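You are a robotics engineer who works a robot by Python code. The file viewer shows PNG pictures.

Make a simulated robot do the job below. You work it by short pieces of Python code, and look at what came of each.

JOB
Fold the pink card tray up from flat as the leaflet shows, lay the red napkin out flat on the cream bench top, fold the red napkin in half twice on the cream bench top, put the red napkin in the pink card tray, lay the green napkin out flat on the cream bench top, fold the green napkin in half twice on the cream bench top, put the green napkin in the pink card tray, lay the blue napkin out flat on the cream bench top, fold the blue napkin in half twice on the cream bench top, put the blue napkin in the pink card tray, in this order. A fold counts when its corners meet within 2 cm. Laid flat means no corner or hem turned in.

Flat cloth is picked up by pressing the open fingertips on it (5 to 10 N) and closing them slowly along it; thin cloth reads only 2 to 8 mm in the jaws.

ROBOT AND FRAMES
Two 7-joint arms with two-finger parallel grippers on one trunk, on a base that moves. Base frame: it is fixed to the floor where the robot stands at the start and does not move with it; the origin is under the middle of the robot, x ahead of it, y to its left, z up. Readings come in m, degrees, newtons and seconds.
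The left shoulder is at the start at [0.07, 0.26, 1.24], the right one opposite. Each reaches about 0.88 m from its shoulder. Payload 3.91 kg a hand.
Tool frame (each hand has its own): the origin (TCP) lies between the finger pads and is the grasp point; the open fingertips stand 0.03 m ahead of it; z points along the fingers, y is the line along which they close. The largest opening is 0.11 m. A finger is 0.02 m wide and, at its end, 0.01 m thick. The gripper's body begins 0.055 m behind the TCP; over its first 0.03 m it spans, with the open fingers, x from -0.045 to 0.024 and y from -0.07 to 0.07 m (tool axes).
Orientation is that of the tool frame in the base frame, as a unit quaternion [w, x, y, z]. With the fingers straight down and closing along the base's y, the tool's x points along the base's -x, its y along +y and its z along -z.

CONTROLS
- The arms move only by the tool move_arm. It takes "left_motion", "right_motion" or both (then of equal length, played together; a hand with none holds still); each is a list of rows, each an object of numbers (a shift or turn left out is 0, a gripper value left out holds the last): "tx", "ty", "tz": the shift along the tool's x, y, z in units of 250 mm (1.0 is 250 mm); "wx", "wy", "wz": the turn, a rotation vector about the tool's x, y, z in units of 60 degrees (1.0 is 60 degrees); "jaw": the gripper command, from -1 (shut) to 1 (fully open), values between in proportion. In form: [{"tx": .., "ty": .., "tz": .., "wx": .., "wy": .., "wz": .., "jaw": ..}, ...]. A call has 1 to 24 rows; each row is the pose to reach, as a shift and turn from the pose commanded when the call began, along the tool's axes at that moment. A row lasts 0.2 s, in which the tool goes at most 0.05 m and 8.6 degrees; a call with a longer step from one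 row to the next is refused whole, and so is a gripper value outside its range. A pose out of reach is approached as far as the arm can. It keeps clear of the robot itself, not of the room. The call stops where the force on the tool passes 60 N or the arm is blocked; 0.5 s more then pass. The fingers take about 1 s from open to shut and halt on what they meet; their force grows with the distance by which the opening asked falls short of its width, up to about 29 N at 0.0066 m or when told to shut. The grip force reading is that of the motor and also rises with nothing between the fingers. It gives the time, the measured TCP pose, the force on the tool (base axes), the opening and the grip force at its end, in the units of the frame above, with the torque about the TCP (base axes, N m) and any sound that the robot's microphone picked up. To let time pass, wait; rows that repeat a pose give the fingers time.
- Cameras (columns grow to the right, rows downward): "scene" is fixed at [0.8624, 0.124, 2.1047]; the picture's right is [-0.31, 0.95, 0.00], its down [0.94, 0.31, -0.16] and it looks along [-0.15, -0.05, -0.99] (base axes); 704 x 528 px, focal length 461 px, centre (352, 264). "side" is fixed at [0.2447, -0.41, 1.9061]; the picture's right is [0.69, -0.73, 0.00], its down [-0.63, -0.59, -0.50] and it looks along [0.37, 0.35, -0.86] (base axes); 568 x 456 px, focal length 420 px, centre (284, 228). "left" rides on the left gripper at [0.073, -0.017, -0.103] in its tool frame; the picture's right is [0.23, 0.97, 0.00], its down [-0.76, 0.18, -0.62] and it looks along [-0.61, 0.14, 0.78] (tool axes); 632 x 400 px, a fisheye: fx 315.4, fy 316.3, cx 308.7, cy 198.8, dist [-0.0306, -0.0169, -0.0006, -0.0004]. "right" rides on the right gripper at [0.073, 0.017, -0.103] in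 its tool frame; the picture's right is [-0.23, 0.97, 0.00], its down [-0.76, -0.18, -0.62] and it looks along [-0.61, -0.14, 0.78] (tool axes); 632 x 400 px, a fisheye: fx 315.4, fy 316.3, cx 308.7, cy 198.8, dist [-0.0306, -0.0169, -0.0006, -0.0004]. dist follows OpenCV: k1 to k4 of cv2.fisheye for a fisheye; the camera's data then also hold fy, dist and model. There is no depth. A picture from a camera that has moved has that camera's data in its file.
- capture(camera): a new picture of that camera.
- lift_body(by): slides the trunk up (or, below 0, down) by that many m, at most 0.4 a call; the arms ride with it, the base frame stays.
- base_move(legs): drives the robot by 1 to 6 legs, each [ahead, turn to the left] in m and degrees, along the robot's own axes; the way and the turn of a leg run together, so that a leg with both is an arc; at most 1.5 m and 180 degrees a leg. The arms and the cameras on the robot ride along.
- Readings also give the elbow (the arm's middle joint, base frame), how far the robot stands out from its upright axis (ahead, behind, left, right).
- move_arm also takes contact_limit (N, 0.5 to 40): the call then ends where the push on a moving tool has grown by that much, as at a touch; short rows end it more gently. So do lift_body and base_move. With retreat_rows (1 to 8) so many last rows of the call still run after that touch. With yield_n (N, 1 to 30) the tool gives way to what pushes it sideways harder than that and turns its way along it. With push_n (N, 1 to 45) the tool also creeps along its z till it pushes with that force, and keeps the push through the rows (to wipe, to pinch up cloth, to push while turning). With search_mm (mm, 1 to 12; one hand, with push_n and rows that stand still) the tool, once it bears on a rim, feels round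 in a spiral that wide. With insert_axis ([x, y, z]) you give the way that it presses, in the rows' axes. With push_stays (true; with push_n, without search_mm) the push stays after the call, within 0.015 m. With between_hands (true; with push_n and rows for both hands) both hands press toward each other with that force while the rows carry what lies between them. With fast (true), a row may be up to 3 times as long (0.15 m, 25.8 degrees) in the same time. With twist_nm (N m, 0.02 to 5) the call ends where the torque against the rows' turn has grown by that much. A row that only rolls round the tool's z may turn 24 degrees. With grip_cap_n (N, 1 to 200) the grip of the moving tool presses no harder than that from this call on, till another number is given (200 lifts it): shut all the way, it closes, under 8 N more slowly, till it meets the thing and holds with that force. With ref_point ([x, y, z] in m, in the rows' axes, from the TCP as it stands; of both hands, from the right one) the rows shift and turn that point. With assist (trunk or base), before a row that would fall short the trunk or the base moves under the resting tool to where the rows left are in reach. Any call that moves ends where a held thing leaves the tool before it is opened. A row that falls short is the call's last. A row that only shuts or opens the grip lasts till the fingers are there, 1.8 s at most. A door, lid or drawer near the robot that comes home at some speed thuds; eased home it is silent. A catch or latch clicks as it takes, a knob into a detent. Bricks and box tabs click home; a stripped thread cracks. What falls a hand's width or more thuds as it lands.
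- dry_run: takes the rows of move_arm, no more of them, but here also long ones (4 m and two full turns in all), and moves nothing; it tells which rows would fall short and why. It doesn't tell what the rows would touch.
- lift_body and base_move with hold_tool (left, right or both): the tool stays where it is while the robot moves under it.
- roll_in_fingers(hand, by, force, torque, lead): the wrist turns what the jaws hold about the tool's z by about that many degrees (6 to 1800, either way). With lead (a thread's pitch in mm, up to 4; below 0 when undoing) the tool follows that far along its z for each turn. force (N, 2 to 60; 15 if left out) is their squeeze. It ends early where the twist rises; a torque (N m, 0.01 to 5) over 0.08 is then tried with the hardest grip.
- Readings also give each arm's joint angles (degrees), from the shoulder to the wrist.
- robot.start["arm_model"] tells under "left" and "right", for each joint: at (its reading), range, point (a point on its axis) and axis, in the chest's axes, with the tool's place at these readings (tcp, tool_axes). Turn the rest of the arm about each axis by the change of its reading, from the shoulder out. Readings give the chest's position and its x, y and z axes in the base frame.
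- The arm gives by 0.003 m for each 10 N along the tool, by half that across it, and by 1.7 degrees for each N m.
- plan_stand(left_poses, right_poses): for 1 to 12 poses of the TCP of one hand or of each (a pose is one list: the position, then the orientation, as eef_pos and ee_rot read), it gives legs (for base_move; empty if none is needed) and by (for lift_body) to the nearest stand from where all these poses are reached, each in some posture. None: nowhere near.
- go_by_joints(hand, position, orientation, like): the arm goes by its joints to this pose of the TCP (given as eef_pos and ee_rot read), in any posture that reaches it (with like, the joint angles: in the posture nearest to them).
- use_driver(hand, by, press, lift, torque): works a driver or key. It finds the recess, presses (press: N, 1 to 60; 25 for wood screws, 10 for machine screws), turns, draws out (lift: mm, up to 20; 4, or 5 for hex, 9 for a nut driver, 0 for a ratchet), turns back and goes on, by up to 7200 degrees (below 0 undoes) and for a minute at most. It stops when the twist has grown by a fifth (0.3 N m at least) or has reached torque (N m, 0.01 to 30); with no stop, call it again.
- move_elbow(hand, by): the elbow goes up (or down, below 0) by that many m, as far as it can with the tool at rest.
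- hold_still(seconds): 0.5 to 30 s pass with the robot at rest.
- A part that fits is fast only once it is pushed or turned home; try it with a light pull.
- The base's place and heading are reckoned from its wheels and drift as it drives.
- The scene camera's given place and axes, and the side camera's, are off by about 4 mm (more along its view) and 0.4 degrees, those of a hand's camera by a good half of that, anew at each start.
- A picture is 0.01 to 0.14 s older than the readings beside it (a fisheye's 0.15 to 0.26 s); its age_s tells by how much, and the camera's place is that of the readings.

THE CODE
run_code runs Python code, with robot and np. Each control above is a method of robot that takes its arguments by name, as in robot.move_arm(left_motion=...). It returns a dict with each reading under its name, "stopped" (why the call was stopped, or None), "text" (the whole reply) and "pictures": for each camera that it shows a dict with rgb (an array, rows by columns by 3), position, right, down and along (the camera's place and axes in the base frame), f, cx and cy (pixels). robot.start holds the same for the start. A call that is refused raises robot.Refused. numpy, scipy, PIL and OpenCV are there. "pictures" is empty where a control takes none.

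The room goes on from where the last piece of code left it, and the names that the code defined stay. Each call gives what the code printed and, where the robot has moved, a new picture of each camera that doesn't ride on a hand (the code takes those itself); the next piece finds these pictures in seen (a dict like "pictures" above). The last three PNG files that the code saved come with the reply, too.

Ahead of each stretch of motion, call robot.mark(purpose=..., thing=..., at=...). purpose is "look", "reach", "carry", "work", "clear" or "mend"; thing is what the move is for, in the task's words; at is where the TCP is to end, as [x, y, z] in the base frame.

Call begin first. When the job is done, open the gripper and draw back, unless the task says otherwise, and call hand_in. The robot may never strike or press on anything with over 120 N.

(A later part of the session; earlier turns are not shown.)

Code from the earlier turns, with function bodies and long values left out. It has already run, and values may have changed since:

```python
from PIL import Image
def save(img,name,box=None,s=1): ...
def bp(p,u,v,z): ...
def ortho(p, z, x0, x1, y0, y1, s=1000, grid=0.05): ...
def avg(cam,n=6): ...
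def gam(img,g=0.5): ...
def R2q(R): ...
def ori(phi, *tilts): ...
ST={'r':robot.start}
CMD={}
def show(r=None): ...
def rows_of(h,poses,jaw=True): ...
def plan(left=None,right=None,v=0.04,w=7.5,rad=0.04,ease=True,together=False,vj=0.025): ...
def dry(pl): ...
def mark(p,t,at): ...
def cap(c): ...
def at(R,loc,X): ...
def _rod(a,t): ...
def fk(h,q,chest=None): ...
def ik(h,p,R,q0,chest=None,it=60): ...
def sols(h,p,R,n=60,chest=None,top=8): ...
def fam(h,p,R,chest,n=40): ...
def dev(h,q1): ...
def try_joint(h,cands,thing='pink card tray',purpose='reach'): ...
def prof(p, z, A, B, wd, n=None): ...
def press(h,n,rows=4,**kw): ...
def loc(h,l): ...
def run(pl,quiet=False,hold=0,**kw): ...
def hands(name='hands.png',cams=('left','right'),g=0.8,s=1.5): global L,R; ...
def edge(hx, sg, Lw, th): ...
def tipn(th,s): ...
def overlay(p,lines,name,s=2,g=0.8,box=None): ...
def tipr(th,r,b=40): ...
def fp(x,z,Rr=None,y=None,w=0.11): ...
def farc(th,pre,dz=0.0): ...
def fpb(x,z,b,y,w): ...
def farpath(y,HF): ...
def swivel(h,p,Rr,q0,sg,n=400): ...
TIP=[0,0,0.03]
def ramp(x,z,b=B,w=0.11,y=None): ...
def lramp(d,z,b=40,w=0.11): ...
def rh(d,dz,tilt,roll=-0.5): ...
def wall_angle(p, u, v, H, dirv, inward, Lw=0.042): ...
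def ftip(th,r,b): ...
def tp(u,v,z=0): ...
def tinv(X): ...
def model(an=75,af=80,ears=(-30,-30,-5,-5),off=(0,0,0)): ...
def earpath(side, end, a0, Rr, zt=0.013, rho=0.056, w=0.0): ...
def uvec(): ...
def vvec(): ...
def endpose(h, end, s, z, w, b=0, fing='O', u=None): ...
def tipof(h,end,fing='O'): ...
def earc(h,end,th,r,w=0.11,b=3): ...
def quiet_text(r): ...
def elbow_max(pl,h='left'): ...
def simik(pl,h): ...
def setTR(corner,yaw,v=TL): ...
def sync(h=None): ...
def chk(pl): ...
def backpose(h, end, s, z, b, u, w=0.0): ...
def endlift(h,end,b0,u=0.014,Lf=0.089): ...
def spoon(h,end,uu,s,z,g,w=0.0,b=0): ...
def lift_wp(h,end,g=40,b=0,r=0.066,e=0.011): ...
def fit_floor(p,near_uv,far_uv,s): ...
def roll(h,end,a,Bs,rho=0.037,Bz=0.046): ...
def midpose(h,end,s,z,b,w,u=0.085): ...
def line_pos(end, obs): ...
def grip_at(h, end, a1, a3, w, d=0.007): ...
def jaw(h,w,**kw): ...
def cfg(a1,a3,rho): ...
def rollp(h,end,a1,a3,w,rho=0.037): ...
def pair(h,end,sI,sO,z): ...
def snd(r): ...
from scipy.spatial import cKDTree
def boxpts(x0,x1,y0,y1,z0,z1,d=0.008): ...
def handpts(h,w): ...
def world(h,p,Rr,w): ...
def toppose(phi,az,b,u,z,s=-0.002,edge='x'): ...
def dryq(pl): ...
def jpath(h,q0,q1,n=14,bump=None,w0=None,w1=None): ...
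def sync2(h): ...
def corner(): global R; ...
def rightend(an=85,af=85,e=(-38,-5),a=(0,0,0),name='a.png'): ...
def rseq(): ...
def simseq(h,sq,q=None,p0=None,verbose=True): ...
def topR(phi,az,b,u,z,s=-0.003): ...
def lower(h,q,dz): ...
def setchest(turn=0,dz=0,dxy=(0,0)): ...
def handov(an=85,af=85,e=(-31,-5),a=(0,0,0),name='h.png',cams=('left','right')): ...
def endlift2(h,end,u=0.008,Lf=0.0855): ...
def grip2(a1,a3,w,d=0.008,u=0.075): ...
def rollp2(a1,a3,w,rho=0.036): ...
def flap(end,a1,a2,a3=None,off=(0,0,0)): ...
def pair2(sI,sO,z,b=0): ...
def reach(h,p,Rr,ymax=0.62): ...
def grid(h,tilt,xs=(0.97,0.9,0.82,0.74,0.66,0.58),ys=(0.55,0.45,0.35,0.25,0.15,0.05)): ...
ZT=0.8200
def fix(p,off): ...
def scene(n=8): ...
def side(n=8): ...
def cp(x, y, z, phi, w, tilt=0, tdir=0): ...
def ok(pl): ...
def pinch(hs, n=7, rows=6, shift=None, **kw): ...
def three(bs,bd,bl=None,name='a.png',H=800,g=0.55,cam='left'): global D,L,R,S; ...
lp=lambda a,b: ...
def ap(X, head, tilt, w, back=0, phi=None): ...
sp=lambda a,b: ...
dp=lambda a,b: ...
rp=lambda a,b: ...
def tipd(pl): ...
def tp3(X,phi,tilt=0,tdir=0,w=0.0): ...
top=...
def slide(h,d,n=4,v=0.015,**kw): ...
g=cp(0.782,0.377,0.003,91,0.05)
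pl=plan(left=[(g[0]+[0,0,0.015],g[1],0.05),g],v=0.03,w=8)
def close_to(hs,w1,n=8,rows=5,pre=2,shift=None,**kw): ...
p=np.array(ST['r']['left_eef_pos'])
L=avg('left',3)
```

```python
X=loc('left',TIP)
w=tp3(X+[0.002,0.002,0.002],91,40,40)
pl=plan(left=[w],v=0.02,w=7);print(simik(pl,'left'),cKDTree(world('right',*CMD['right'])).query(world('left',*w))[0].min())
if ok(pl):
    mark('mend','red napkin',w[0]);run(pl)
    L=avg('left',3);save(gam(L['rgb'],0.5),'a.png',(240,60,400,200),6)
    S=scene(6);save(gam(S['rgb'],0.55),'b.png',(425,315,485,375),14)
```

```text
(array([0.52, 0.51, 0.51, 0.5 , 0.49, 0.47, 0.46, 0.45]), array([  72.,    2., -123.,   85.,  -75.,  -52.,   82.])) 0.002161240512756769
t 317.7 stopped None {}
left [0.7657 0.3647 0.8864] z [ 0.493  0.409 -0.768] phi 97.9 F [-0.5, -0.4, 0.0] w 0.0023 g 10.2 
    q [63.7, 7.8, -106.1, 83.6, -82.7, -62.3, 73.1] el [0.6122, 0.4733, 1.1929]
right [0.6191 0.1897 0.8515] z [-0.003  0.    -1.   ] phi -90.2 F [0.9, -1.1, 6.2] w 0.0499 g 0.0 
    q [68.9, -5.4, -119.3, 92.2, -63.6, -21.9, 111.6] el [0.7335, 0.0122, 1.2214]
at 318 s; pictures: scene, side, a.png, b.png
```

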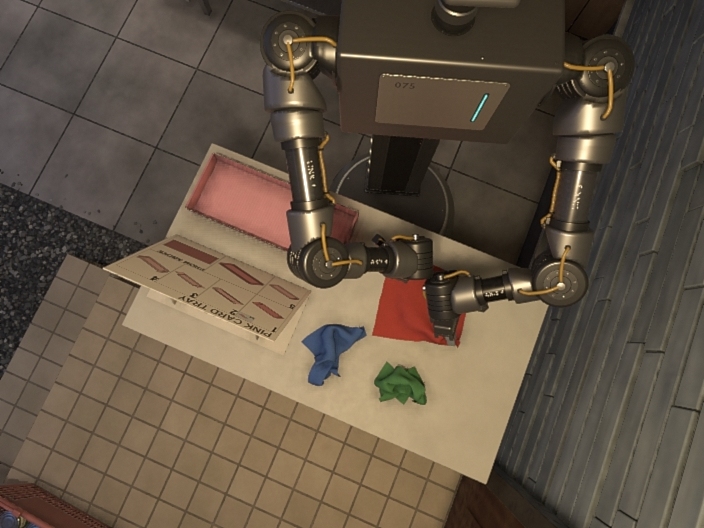

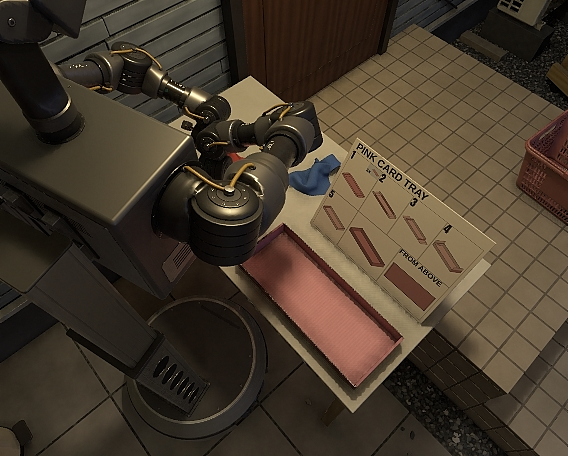

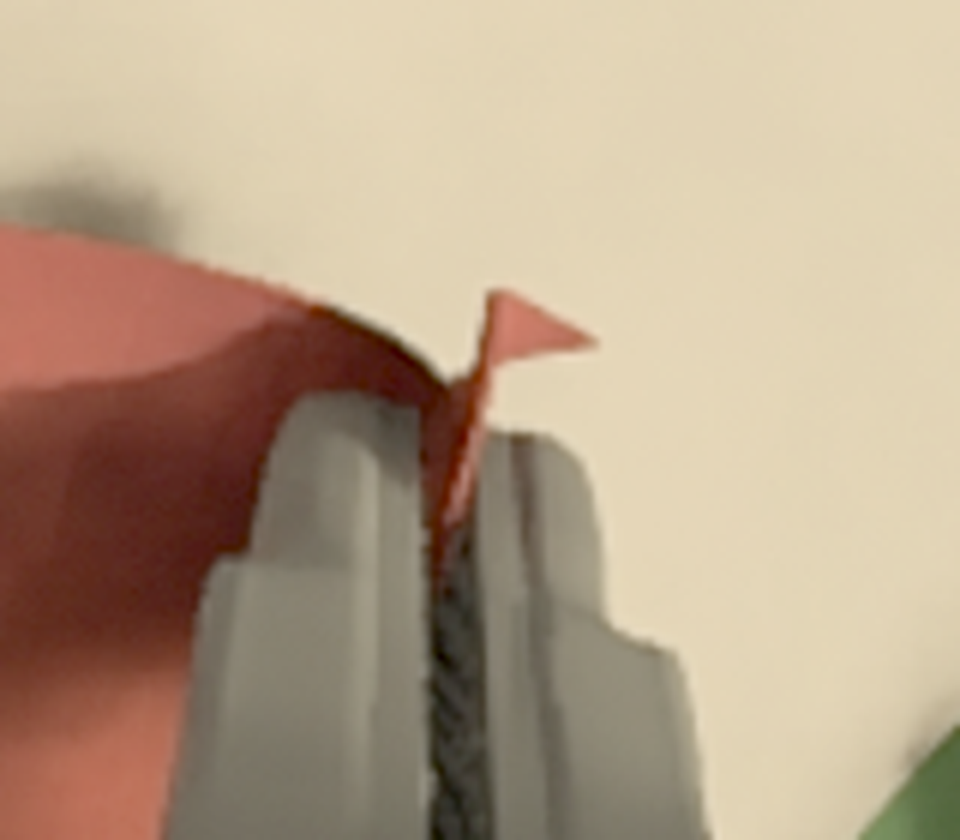

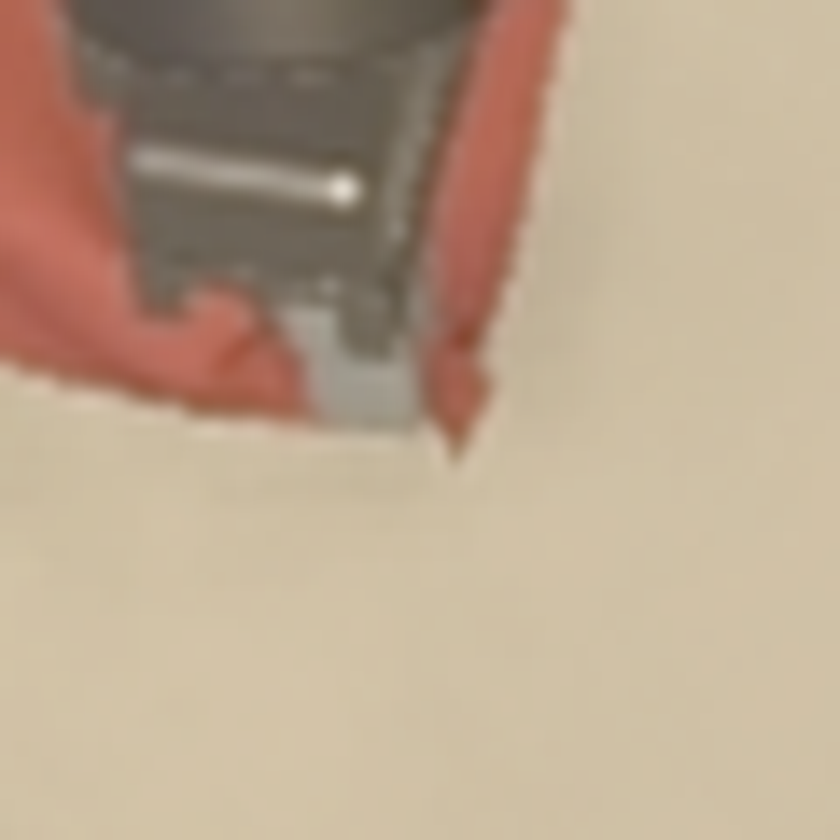

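```python
g=cp(0.783,0.379,0.003,91,0.0)
pl=plan(left=[(g[0]+[-0.002,0,0.02],ori(91,([-.64,.77,0],-12)),0.0),g],v=0.02,w=7)
if ok(pl):
    mark('mend','red napkin',g[0]);run(pl,quiet=True)
    CMD['left'][2]=0.002
    close_to('left',0.056,3,5,1);show()
    p=np.array(ST['r']['left_eef_pos']);sync2('right');pr=np.array(ST['r']['right_eef_pos'])
    mark('clear','red napkin',p+[0,0,0.04])
    run(plan(left=[(p+[0,0.005,0.04],None,0.056)],right=[(pr+[0,0,0.04],None,0.05)],v=0.03))
    L=avg('left',3);save(gam(L['rgb'],0.5),'b.png',(180,0,420,220),4);top()
```

```text
t 322.2 stopped None {}
left [0.7815 0.3783 0.8521] z [-0.004 -0.001 -1.   ] phi 91.0 F [-0.8, 0.2, 2.0] w 0.0561 g 0.1 
    q [66.7, 12.6, -99.8, 61.6, -66.1, -12.8, 35.8] el [0.6142, 0.5064, 1.2142]
right [0.6191 0.1896 0.8515] z [-0.003  0.    -1.   ] phi -90.2 F [-0.5, 0.7, 4.9] w 0.0499 g 0.0 
    q [69.0, -5.4, -119.3, 92.2, -63.6, -21.9, 111.6] el [0.7357, 0.0117, 1.2185]
t 323.3 stopped None {}
left [0.7825 0.382  0.8908] z [-0.004 -0.001 -1.   ] phi 91.0 F [1.3, 0.5, 0.3] w 0.0562 g 0.1 
    q [69.9, 15.2, -97.4, 68.4, -71.0, -13.2, 39.9] el [0.615, 0.525, 1.239]
right [0.6205 0.1881 0.8925] z [-0.001 -0.001 -1.   ] phi -90.2 F [0.8, -0.6, 0.1] w 0.0498 g 0.1 
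    q [72.8, -4.9, -116.0, 98.7, -68.4, -20.7, 117.3] el [0.7421, 0.01, 1.2448]
at 323 s; pictures: scene, side, b.png, a.png
```

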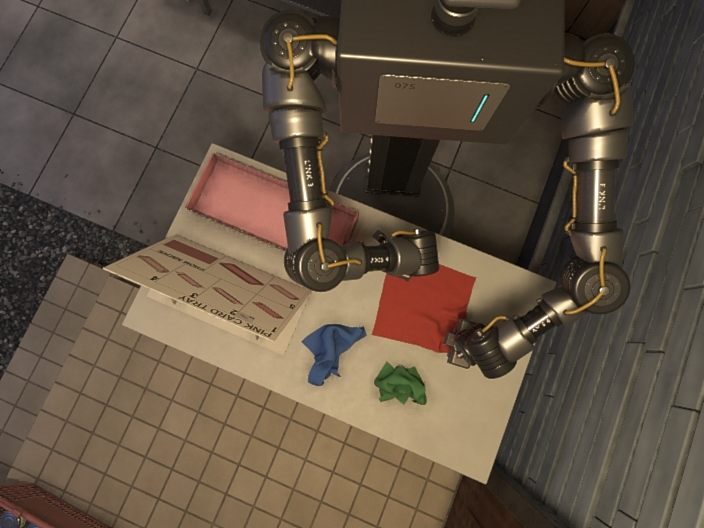

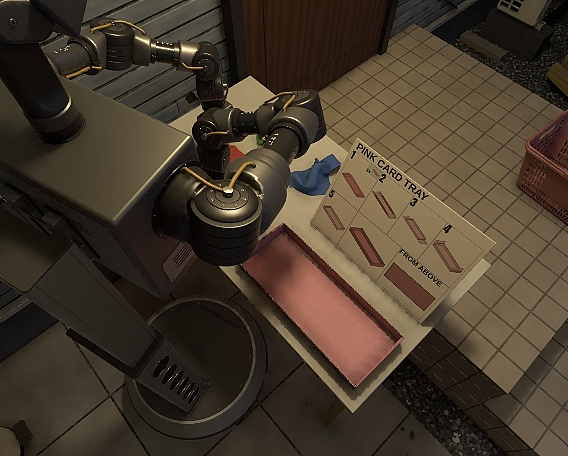

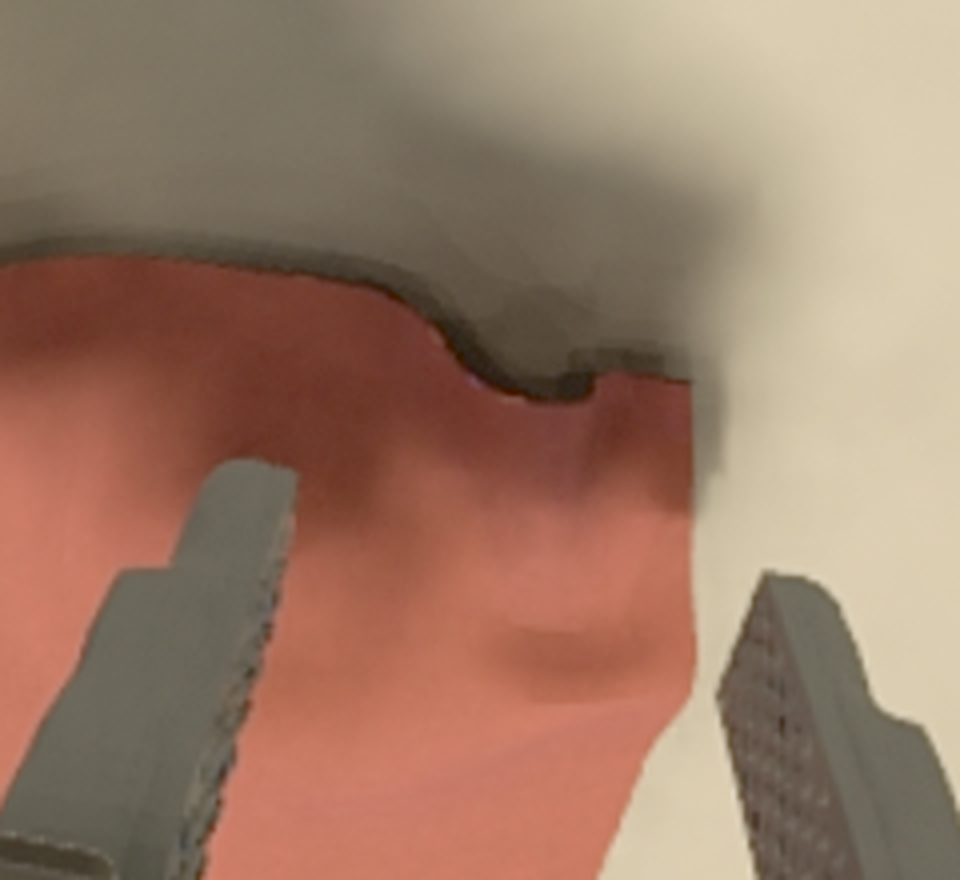

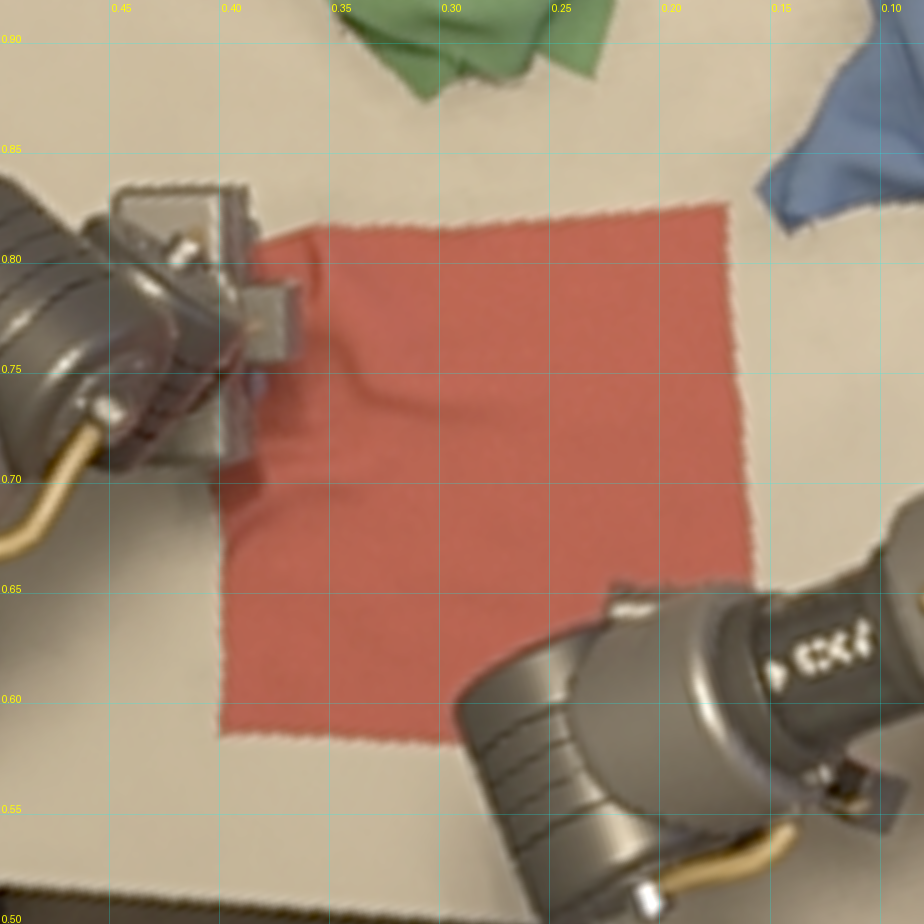

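```python
C=bp(L,353,95,ZT+0.003);print(C)
g=cp(C[0]-0.011,C[1]-0.012,0.004,91,0.0)
gr=cp(0.795,0.19,0.05,272,0.05)
pl=plan(left=[(g[0]+[0,0,0.02],g[1],0.0),g],right=[gr],v=0.035)
if ok(pl):
    mark('mend','red napkin',g[0]+[0.033,0.012,0]);run(pl,quiet=True)
    slide('left',[0.033,0.012,0],3,0.012)
    p=np.array(ST['r']['left_eef_pos'])
    run(plan(left=[(p+[0,0,0.012],None,0.01),(p+[-0.025,-0.002,0.05],None,0.05)],v=0.03))
    L=avg('left',3);R=avg('right',3)
    def orthos(name='a.png',x0=0.53,x1=0.88,y0=0.12,y1=0.46,s=1900,z=0.002):
        global S
        S=scene(4);ims=[]
        for p in (L,S,R):
            q=dict(p);q['rgb']=gam(p['rgb'],0.55);ims.append(ortho(q,ZT+z,x0,x1,y0,y1,s))
        im=Image.new('RGB',(sum(i.width for i in ims),ims[0].height))
        for k,i in enumerate(ims): im.paste(i,(k*i.width,0))
        im.save(name)
    orthos();hands('h.png',g=0.6)
```

```text
[0.8029 0.4025 0.823 ]
t 328.0 stopped None {}
left [0.7991 0.4004 0.902 ] z [-0.001  0.004 -1.   ] phi 90.9 F [-0.4, 0.6, -0.6] w 0.0496 g 0.1 
    q [71.2, 15.2, -96.4, 64.3, -72.0, -11.6, 35.8] el [0.6173, 0.5255, 1.243]
right [0.796  0.1903 0.9002] z [ 0.001  0.004 -1.   ] phi -88.1 F [0.6, 0.0, -0.1] w 0.0498 g 0.1 
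    q [78.7, -0.9, -117.1, 70.9, -60.8, -2.4, 85.2] el [0.7621, -0.0121, 1.2842]
at 328 s; pictures: scene, side, a.png, h.png
```

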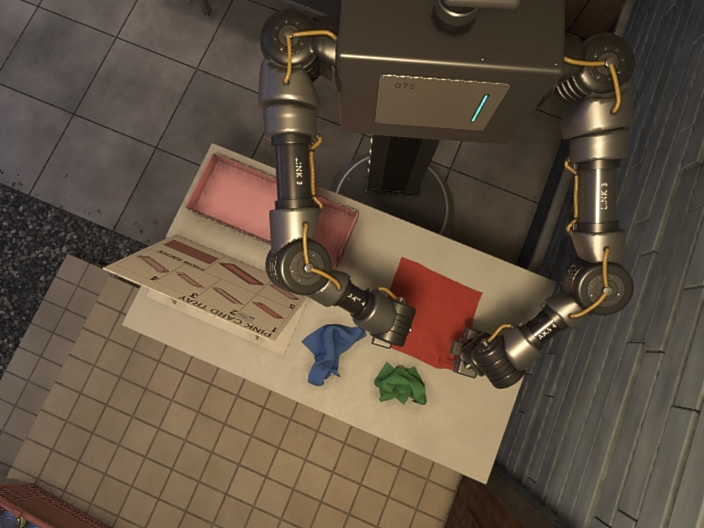

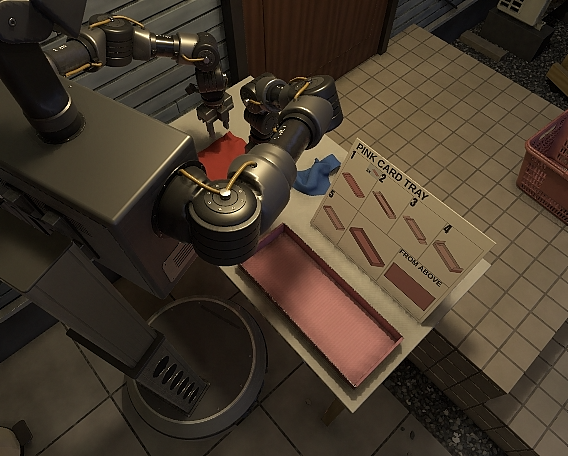

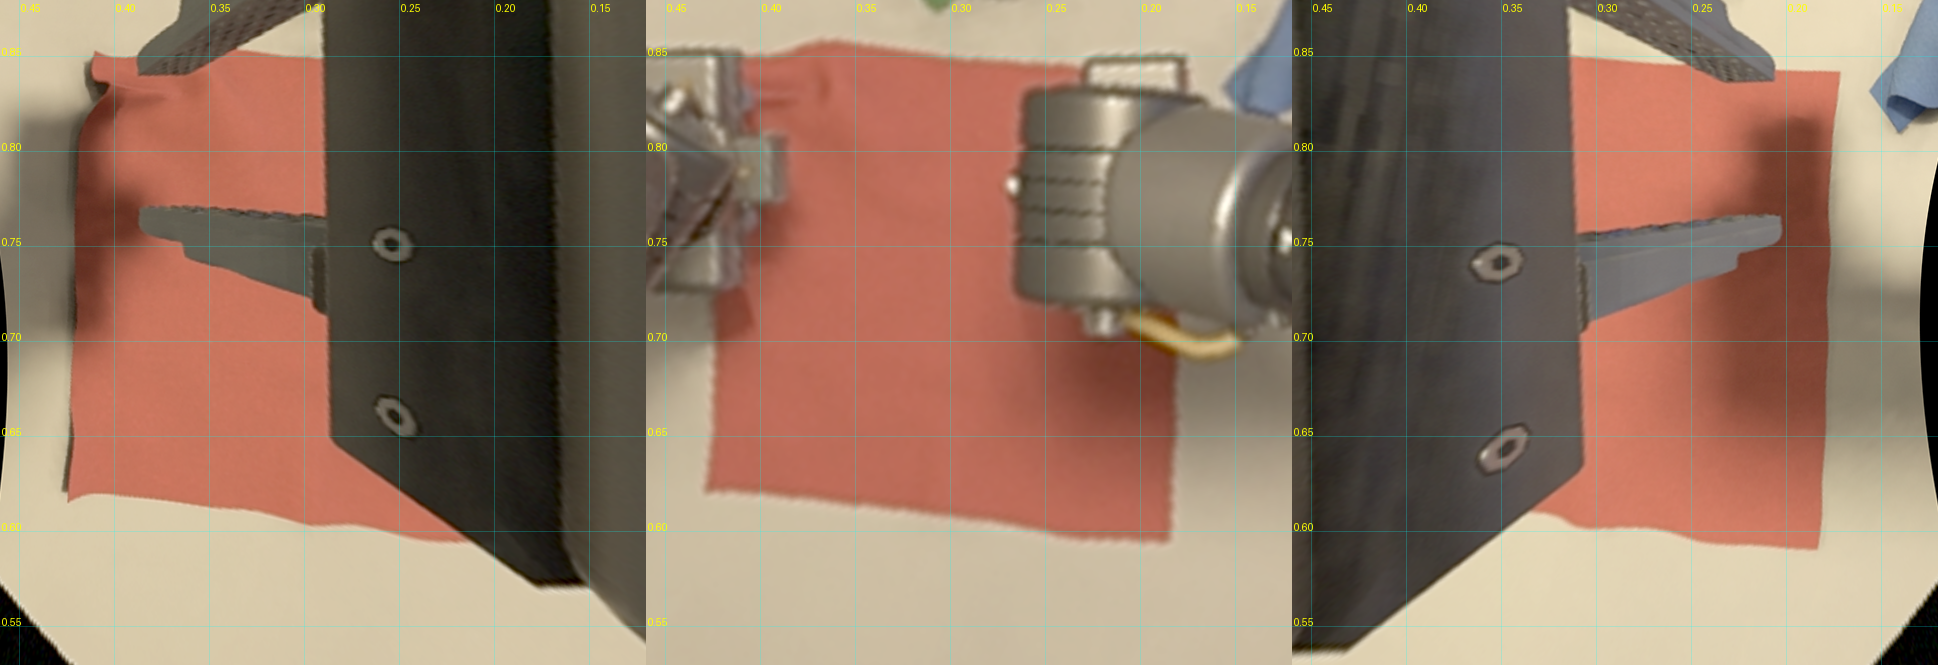

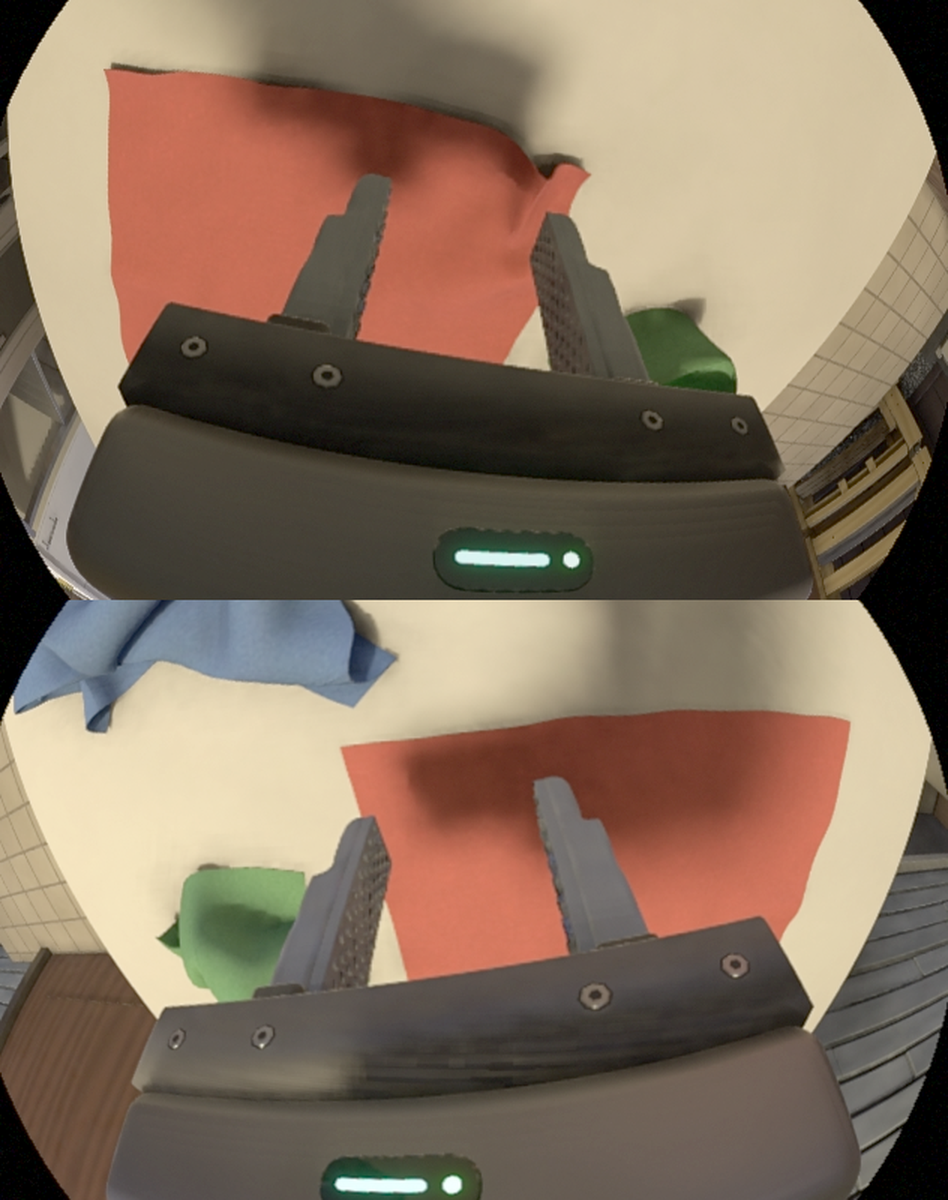

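```python
L=avg('left',8);save(gam(L['rgb'],0.5),'a.png',(300,70,420,190),8)
D=side(8);save(gam(D['rgb'],0.5),'b.png',(195,115,255,175),14)
```

```text
at 328 s; pictures: a.png, b.png
```

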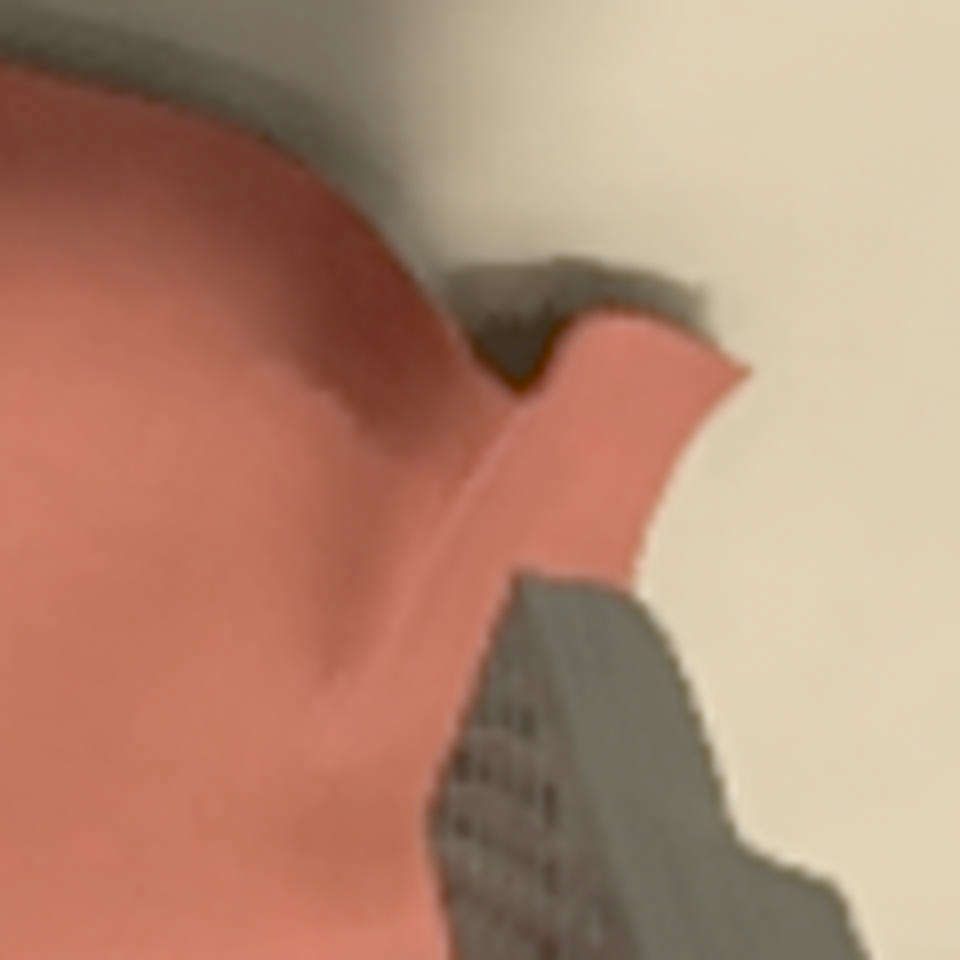

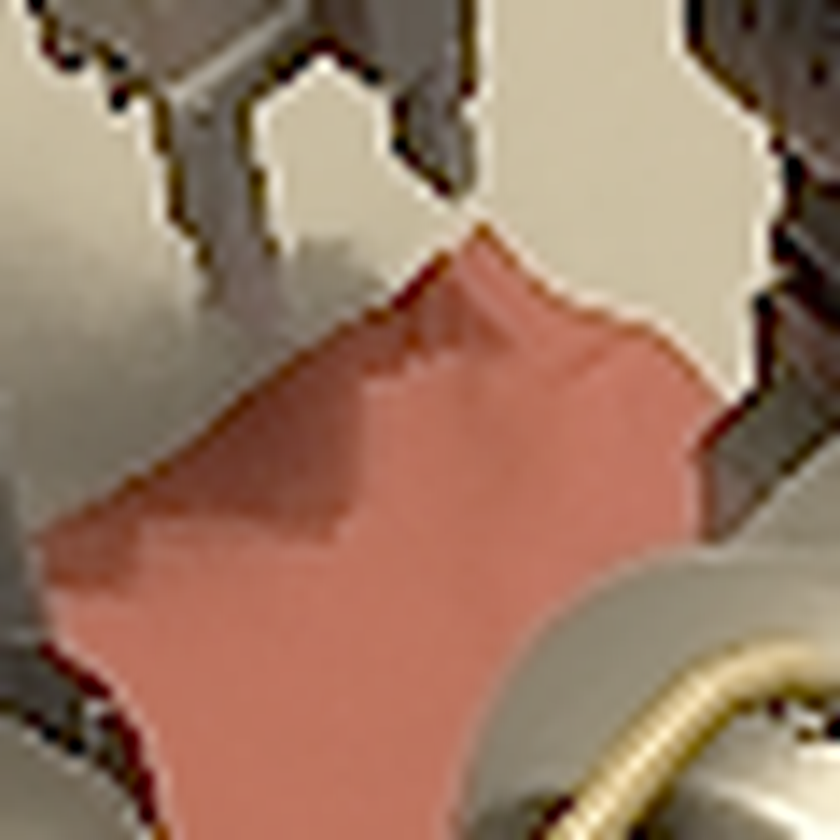

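```python
import inspect
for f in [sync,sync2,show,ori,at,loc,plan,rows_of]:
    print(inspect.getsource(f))
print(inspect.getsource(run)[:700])
show()
hands('h.png')
orthos('a.png',0.56,0.90,0.12,0.48,1800)
S=scene(4);save(gam(S['rgb'],0.7),'s.png',None,2)
```

```text
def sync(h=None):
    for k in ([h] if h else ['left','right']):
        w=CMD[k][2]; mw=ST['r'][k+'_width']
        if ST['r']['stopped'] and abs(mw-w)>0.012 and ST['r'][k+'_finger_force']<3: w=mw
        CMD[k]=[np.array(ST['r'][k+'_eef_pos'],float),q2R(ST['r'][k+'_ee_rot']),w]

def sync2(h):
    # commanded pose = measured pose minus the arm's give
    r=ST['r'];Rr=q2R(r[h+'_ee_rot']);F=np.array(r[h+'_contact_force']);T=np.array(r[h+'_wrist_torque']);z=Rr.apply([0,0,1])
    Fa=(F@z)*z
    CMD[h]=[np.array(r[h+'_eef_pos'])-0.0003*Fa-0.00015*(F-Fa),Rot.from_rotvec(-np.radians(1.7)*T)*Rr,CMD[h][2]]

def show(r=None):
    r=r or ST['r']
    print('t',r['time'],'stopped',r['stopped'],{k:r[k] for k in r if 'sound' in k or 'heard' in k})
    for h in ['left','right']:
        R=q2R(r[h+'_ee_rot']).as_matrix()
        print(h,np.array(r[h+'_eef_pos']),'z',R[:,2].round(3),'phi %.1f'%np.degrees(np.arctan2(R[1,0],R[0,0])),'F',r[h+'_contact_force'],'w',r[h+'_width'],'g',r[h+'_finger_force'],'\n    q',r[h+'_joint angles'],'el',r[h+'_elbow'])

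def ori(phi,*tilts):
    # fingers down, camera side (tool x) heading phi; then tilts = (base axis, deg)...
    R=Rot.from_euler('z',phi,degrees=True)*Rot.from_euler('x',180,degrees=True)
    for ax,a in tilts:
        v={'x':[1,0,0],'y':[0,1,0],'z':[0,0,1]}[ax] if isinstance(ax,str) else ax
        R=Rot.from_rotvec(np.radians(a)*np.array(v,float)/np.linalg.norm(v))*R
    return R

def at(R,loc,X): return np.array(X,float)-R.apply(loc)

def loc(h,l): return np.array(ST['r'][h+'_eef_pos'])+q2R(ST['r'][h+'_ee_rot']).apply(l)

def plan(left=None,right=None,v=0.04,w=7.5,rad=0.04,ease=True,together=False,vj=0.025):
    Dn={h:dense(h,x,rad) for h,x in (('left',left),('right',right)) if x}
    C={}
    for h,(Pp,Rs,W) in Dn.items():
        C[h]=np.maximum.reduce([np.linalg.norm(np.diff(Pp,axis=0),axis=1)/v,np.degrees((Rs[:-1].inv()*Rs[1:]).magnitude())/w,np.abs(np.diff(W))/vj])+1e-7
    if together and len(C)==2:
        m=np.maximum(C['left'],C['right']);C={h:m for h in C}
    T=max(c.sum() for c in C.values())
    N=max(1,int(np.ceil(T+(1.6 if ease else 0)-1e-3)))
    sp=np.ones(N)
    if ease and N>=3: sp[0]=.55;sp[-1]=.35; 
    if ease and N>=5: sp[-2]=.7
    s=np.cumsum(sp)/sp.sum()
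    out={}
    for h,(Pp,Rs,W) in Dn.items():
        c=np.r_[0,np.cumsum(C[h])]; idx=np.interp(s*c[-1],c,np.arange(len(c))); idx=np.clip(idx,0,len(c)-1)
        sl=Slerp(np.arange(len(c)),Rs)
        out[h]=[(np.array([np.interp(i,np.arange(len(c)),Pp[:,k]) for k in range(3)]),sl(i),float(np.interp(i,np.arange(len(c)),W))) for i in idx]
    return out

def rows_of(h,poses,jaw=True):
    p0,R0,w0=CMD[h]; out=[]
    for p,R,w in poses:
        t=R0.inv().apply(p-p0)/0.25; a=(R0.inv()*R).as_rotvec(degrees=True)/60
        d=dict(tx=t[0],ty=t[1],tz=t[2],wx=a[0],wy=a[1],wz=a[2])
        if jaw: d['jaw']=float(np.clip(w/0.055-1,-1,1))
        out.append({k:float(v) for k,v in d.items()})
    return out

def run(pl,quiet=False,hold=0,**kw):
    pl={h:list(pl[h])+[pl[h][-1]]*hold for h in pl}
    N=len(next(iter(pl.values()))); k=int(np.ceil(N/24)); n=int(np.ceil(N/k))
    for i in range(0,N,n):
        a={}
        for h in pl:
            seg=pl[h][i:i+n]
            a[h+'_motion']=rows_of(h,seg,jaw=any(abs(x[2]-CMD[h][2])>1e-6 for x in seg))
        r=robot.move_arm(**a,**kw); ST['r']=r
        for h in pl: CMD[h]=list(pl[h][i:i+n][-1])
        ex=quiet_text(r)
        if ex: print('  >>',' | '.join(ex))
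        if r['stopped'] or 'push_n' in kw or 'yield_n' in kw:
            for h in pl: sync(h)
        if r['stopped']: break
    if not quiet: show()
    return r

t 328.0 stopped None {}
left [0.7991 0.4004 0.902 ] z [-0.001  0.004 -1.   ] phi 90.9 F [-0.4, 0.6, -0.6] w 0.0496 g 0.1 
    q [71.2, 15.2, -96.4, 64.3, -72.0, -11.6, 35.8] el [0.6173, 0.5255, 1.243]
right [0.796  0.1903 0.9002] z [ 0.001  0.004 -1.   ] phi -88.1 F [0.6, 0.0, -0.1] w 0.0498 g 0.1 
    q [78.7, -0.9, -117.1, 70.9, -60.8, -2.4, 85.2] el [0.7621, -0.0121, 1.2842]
at 328 s; pictures: h.png, a.png, s.png
```

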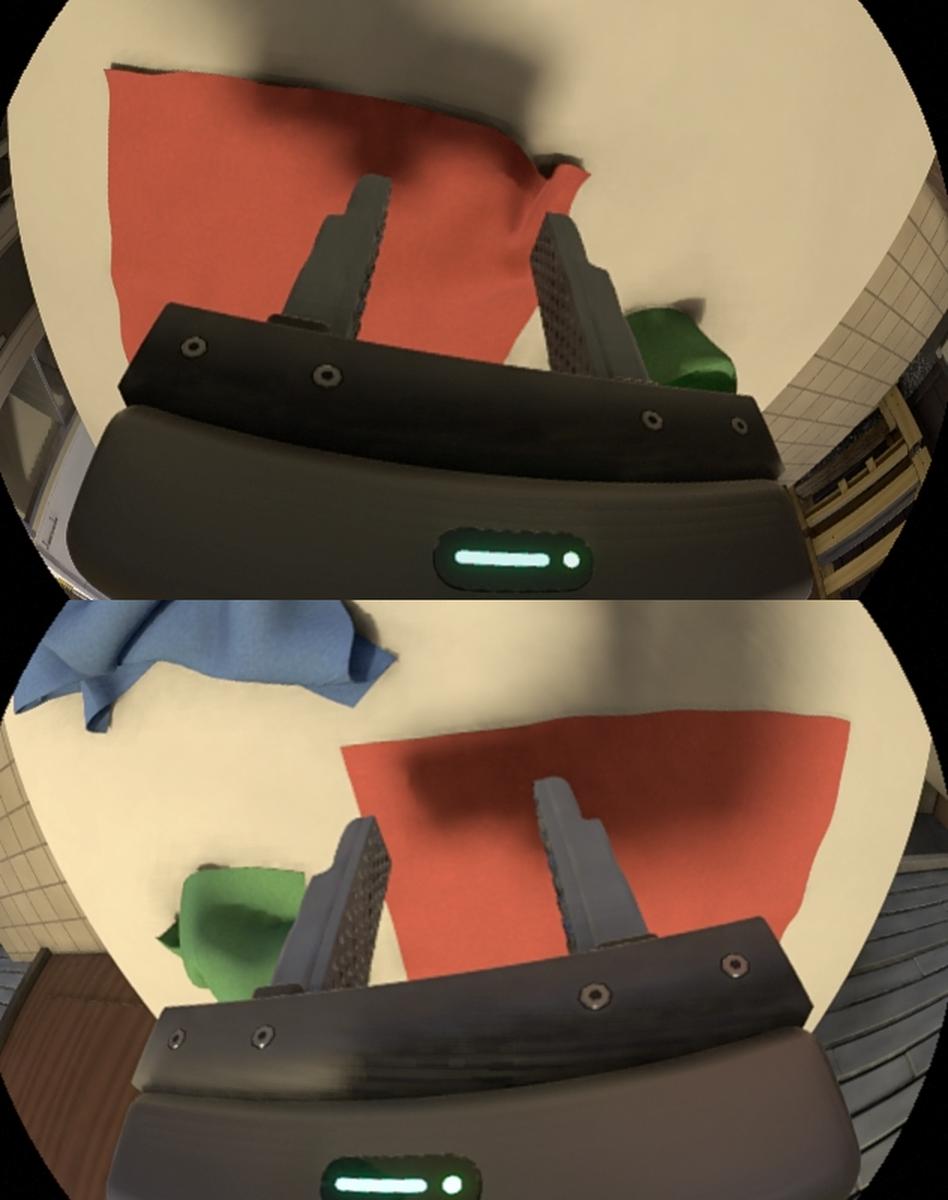

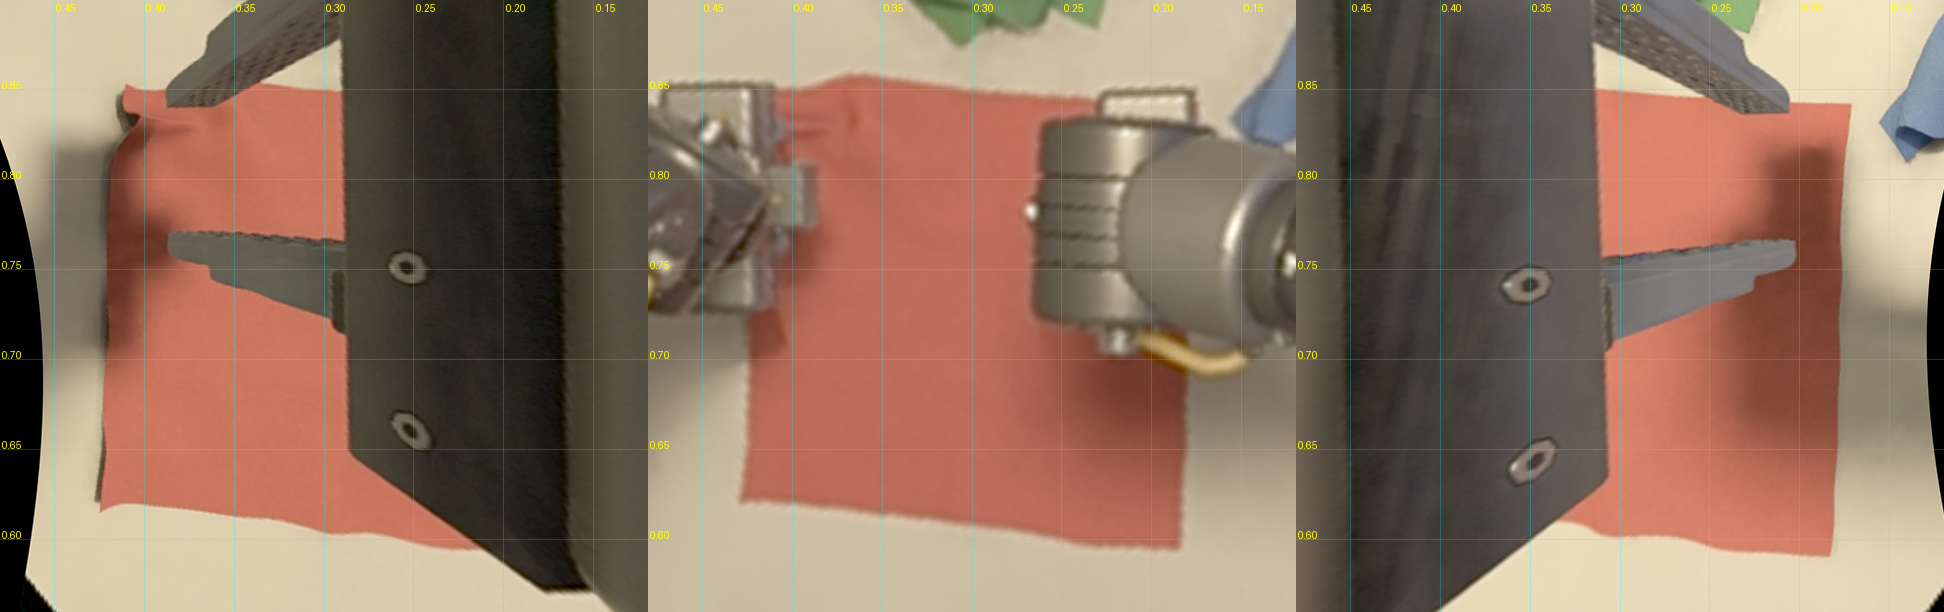

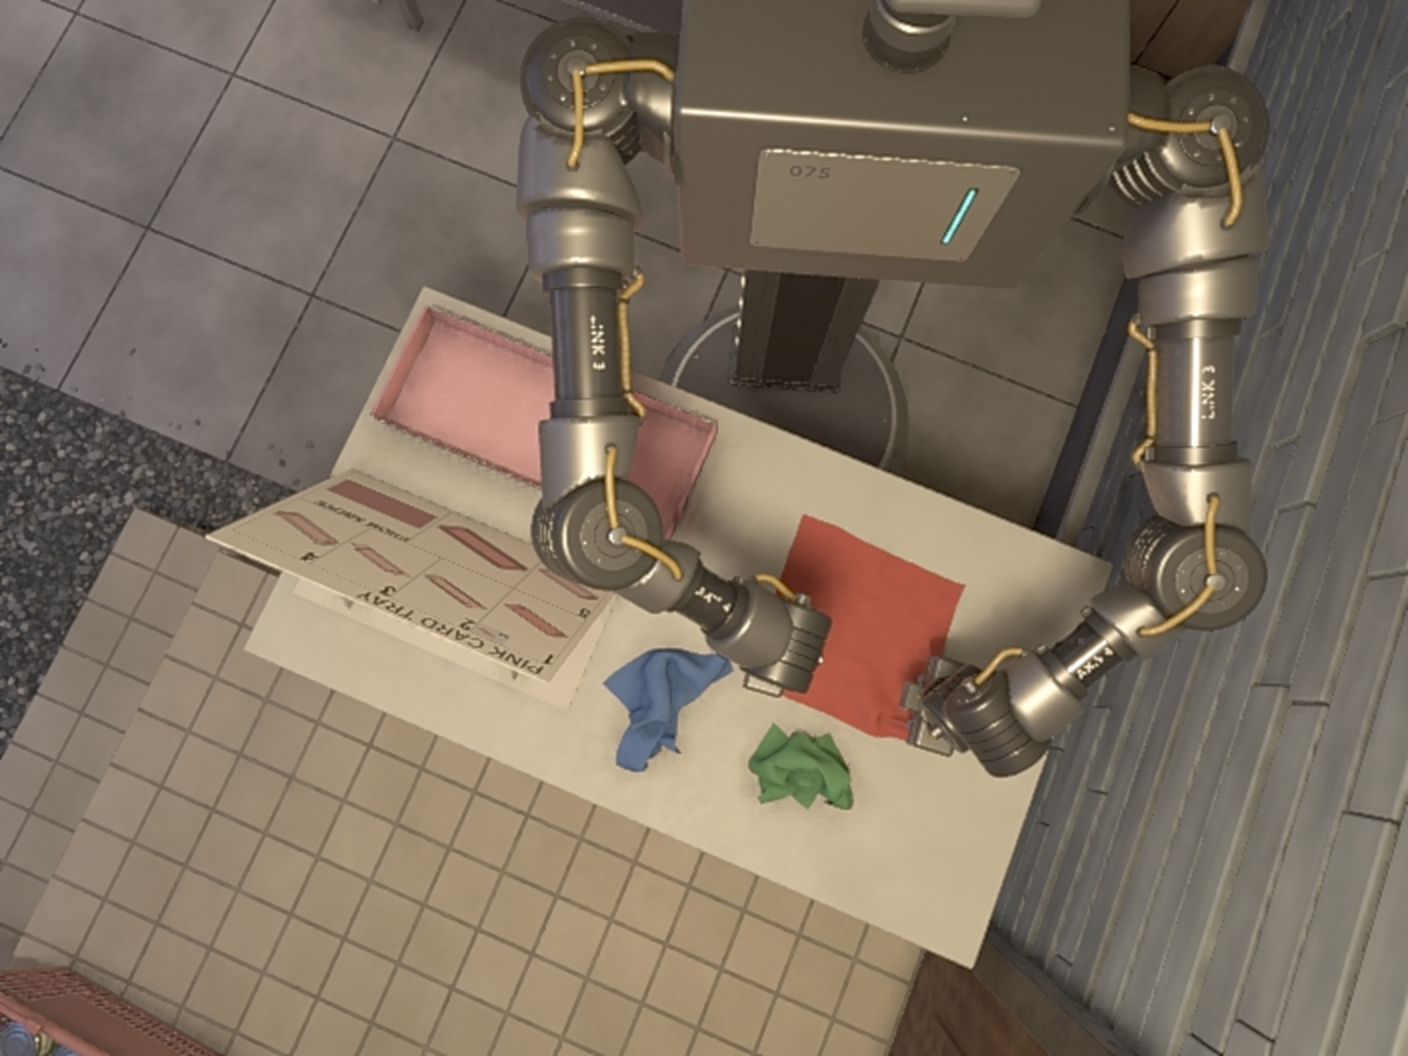

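```python
L=avg('left',4)
save(gam(L['rgb'],0.7),'a.png',(300,70,420,210),8)
D=side(6);save(gam(D['rgb'],0.6),'d.png',None,2)
S=scene(8);save(gam(S['rgb'],0.6),'s.png',(410,325,490,395),12)
```

```text
at 328 s; pictures: a.png, d.png, s.png
```

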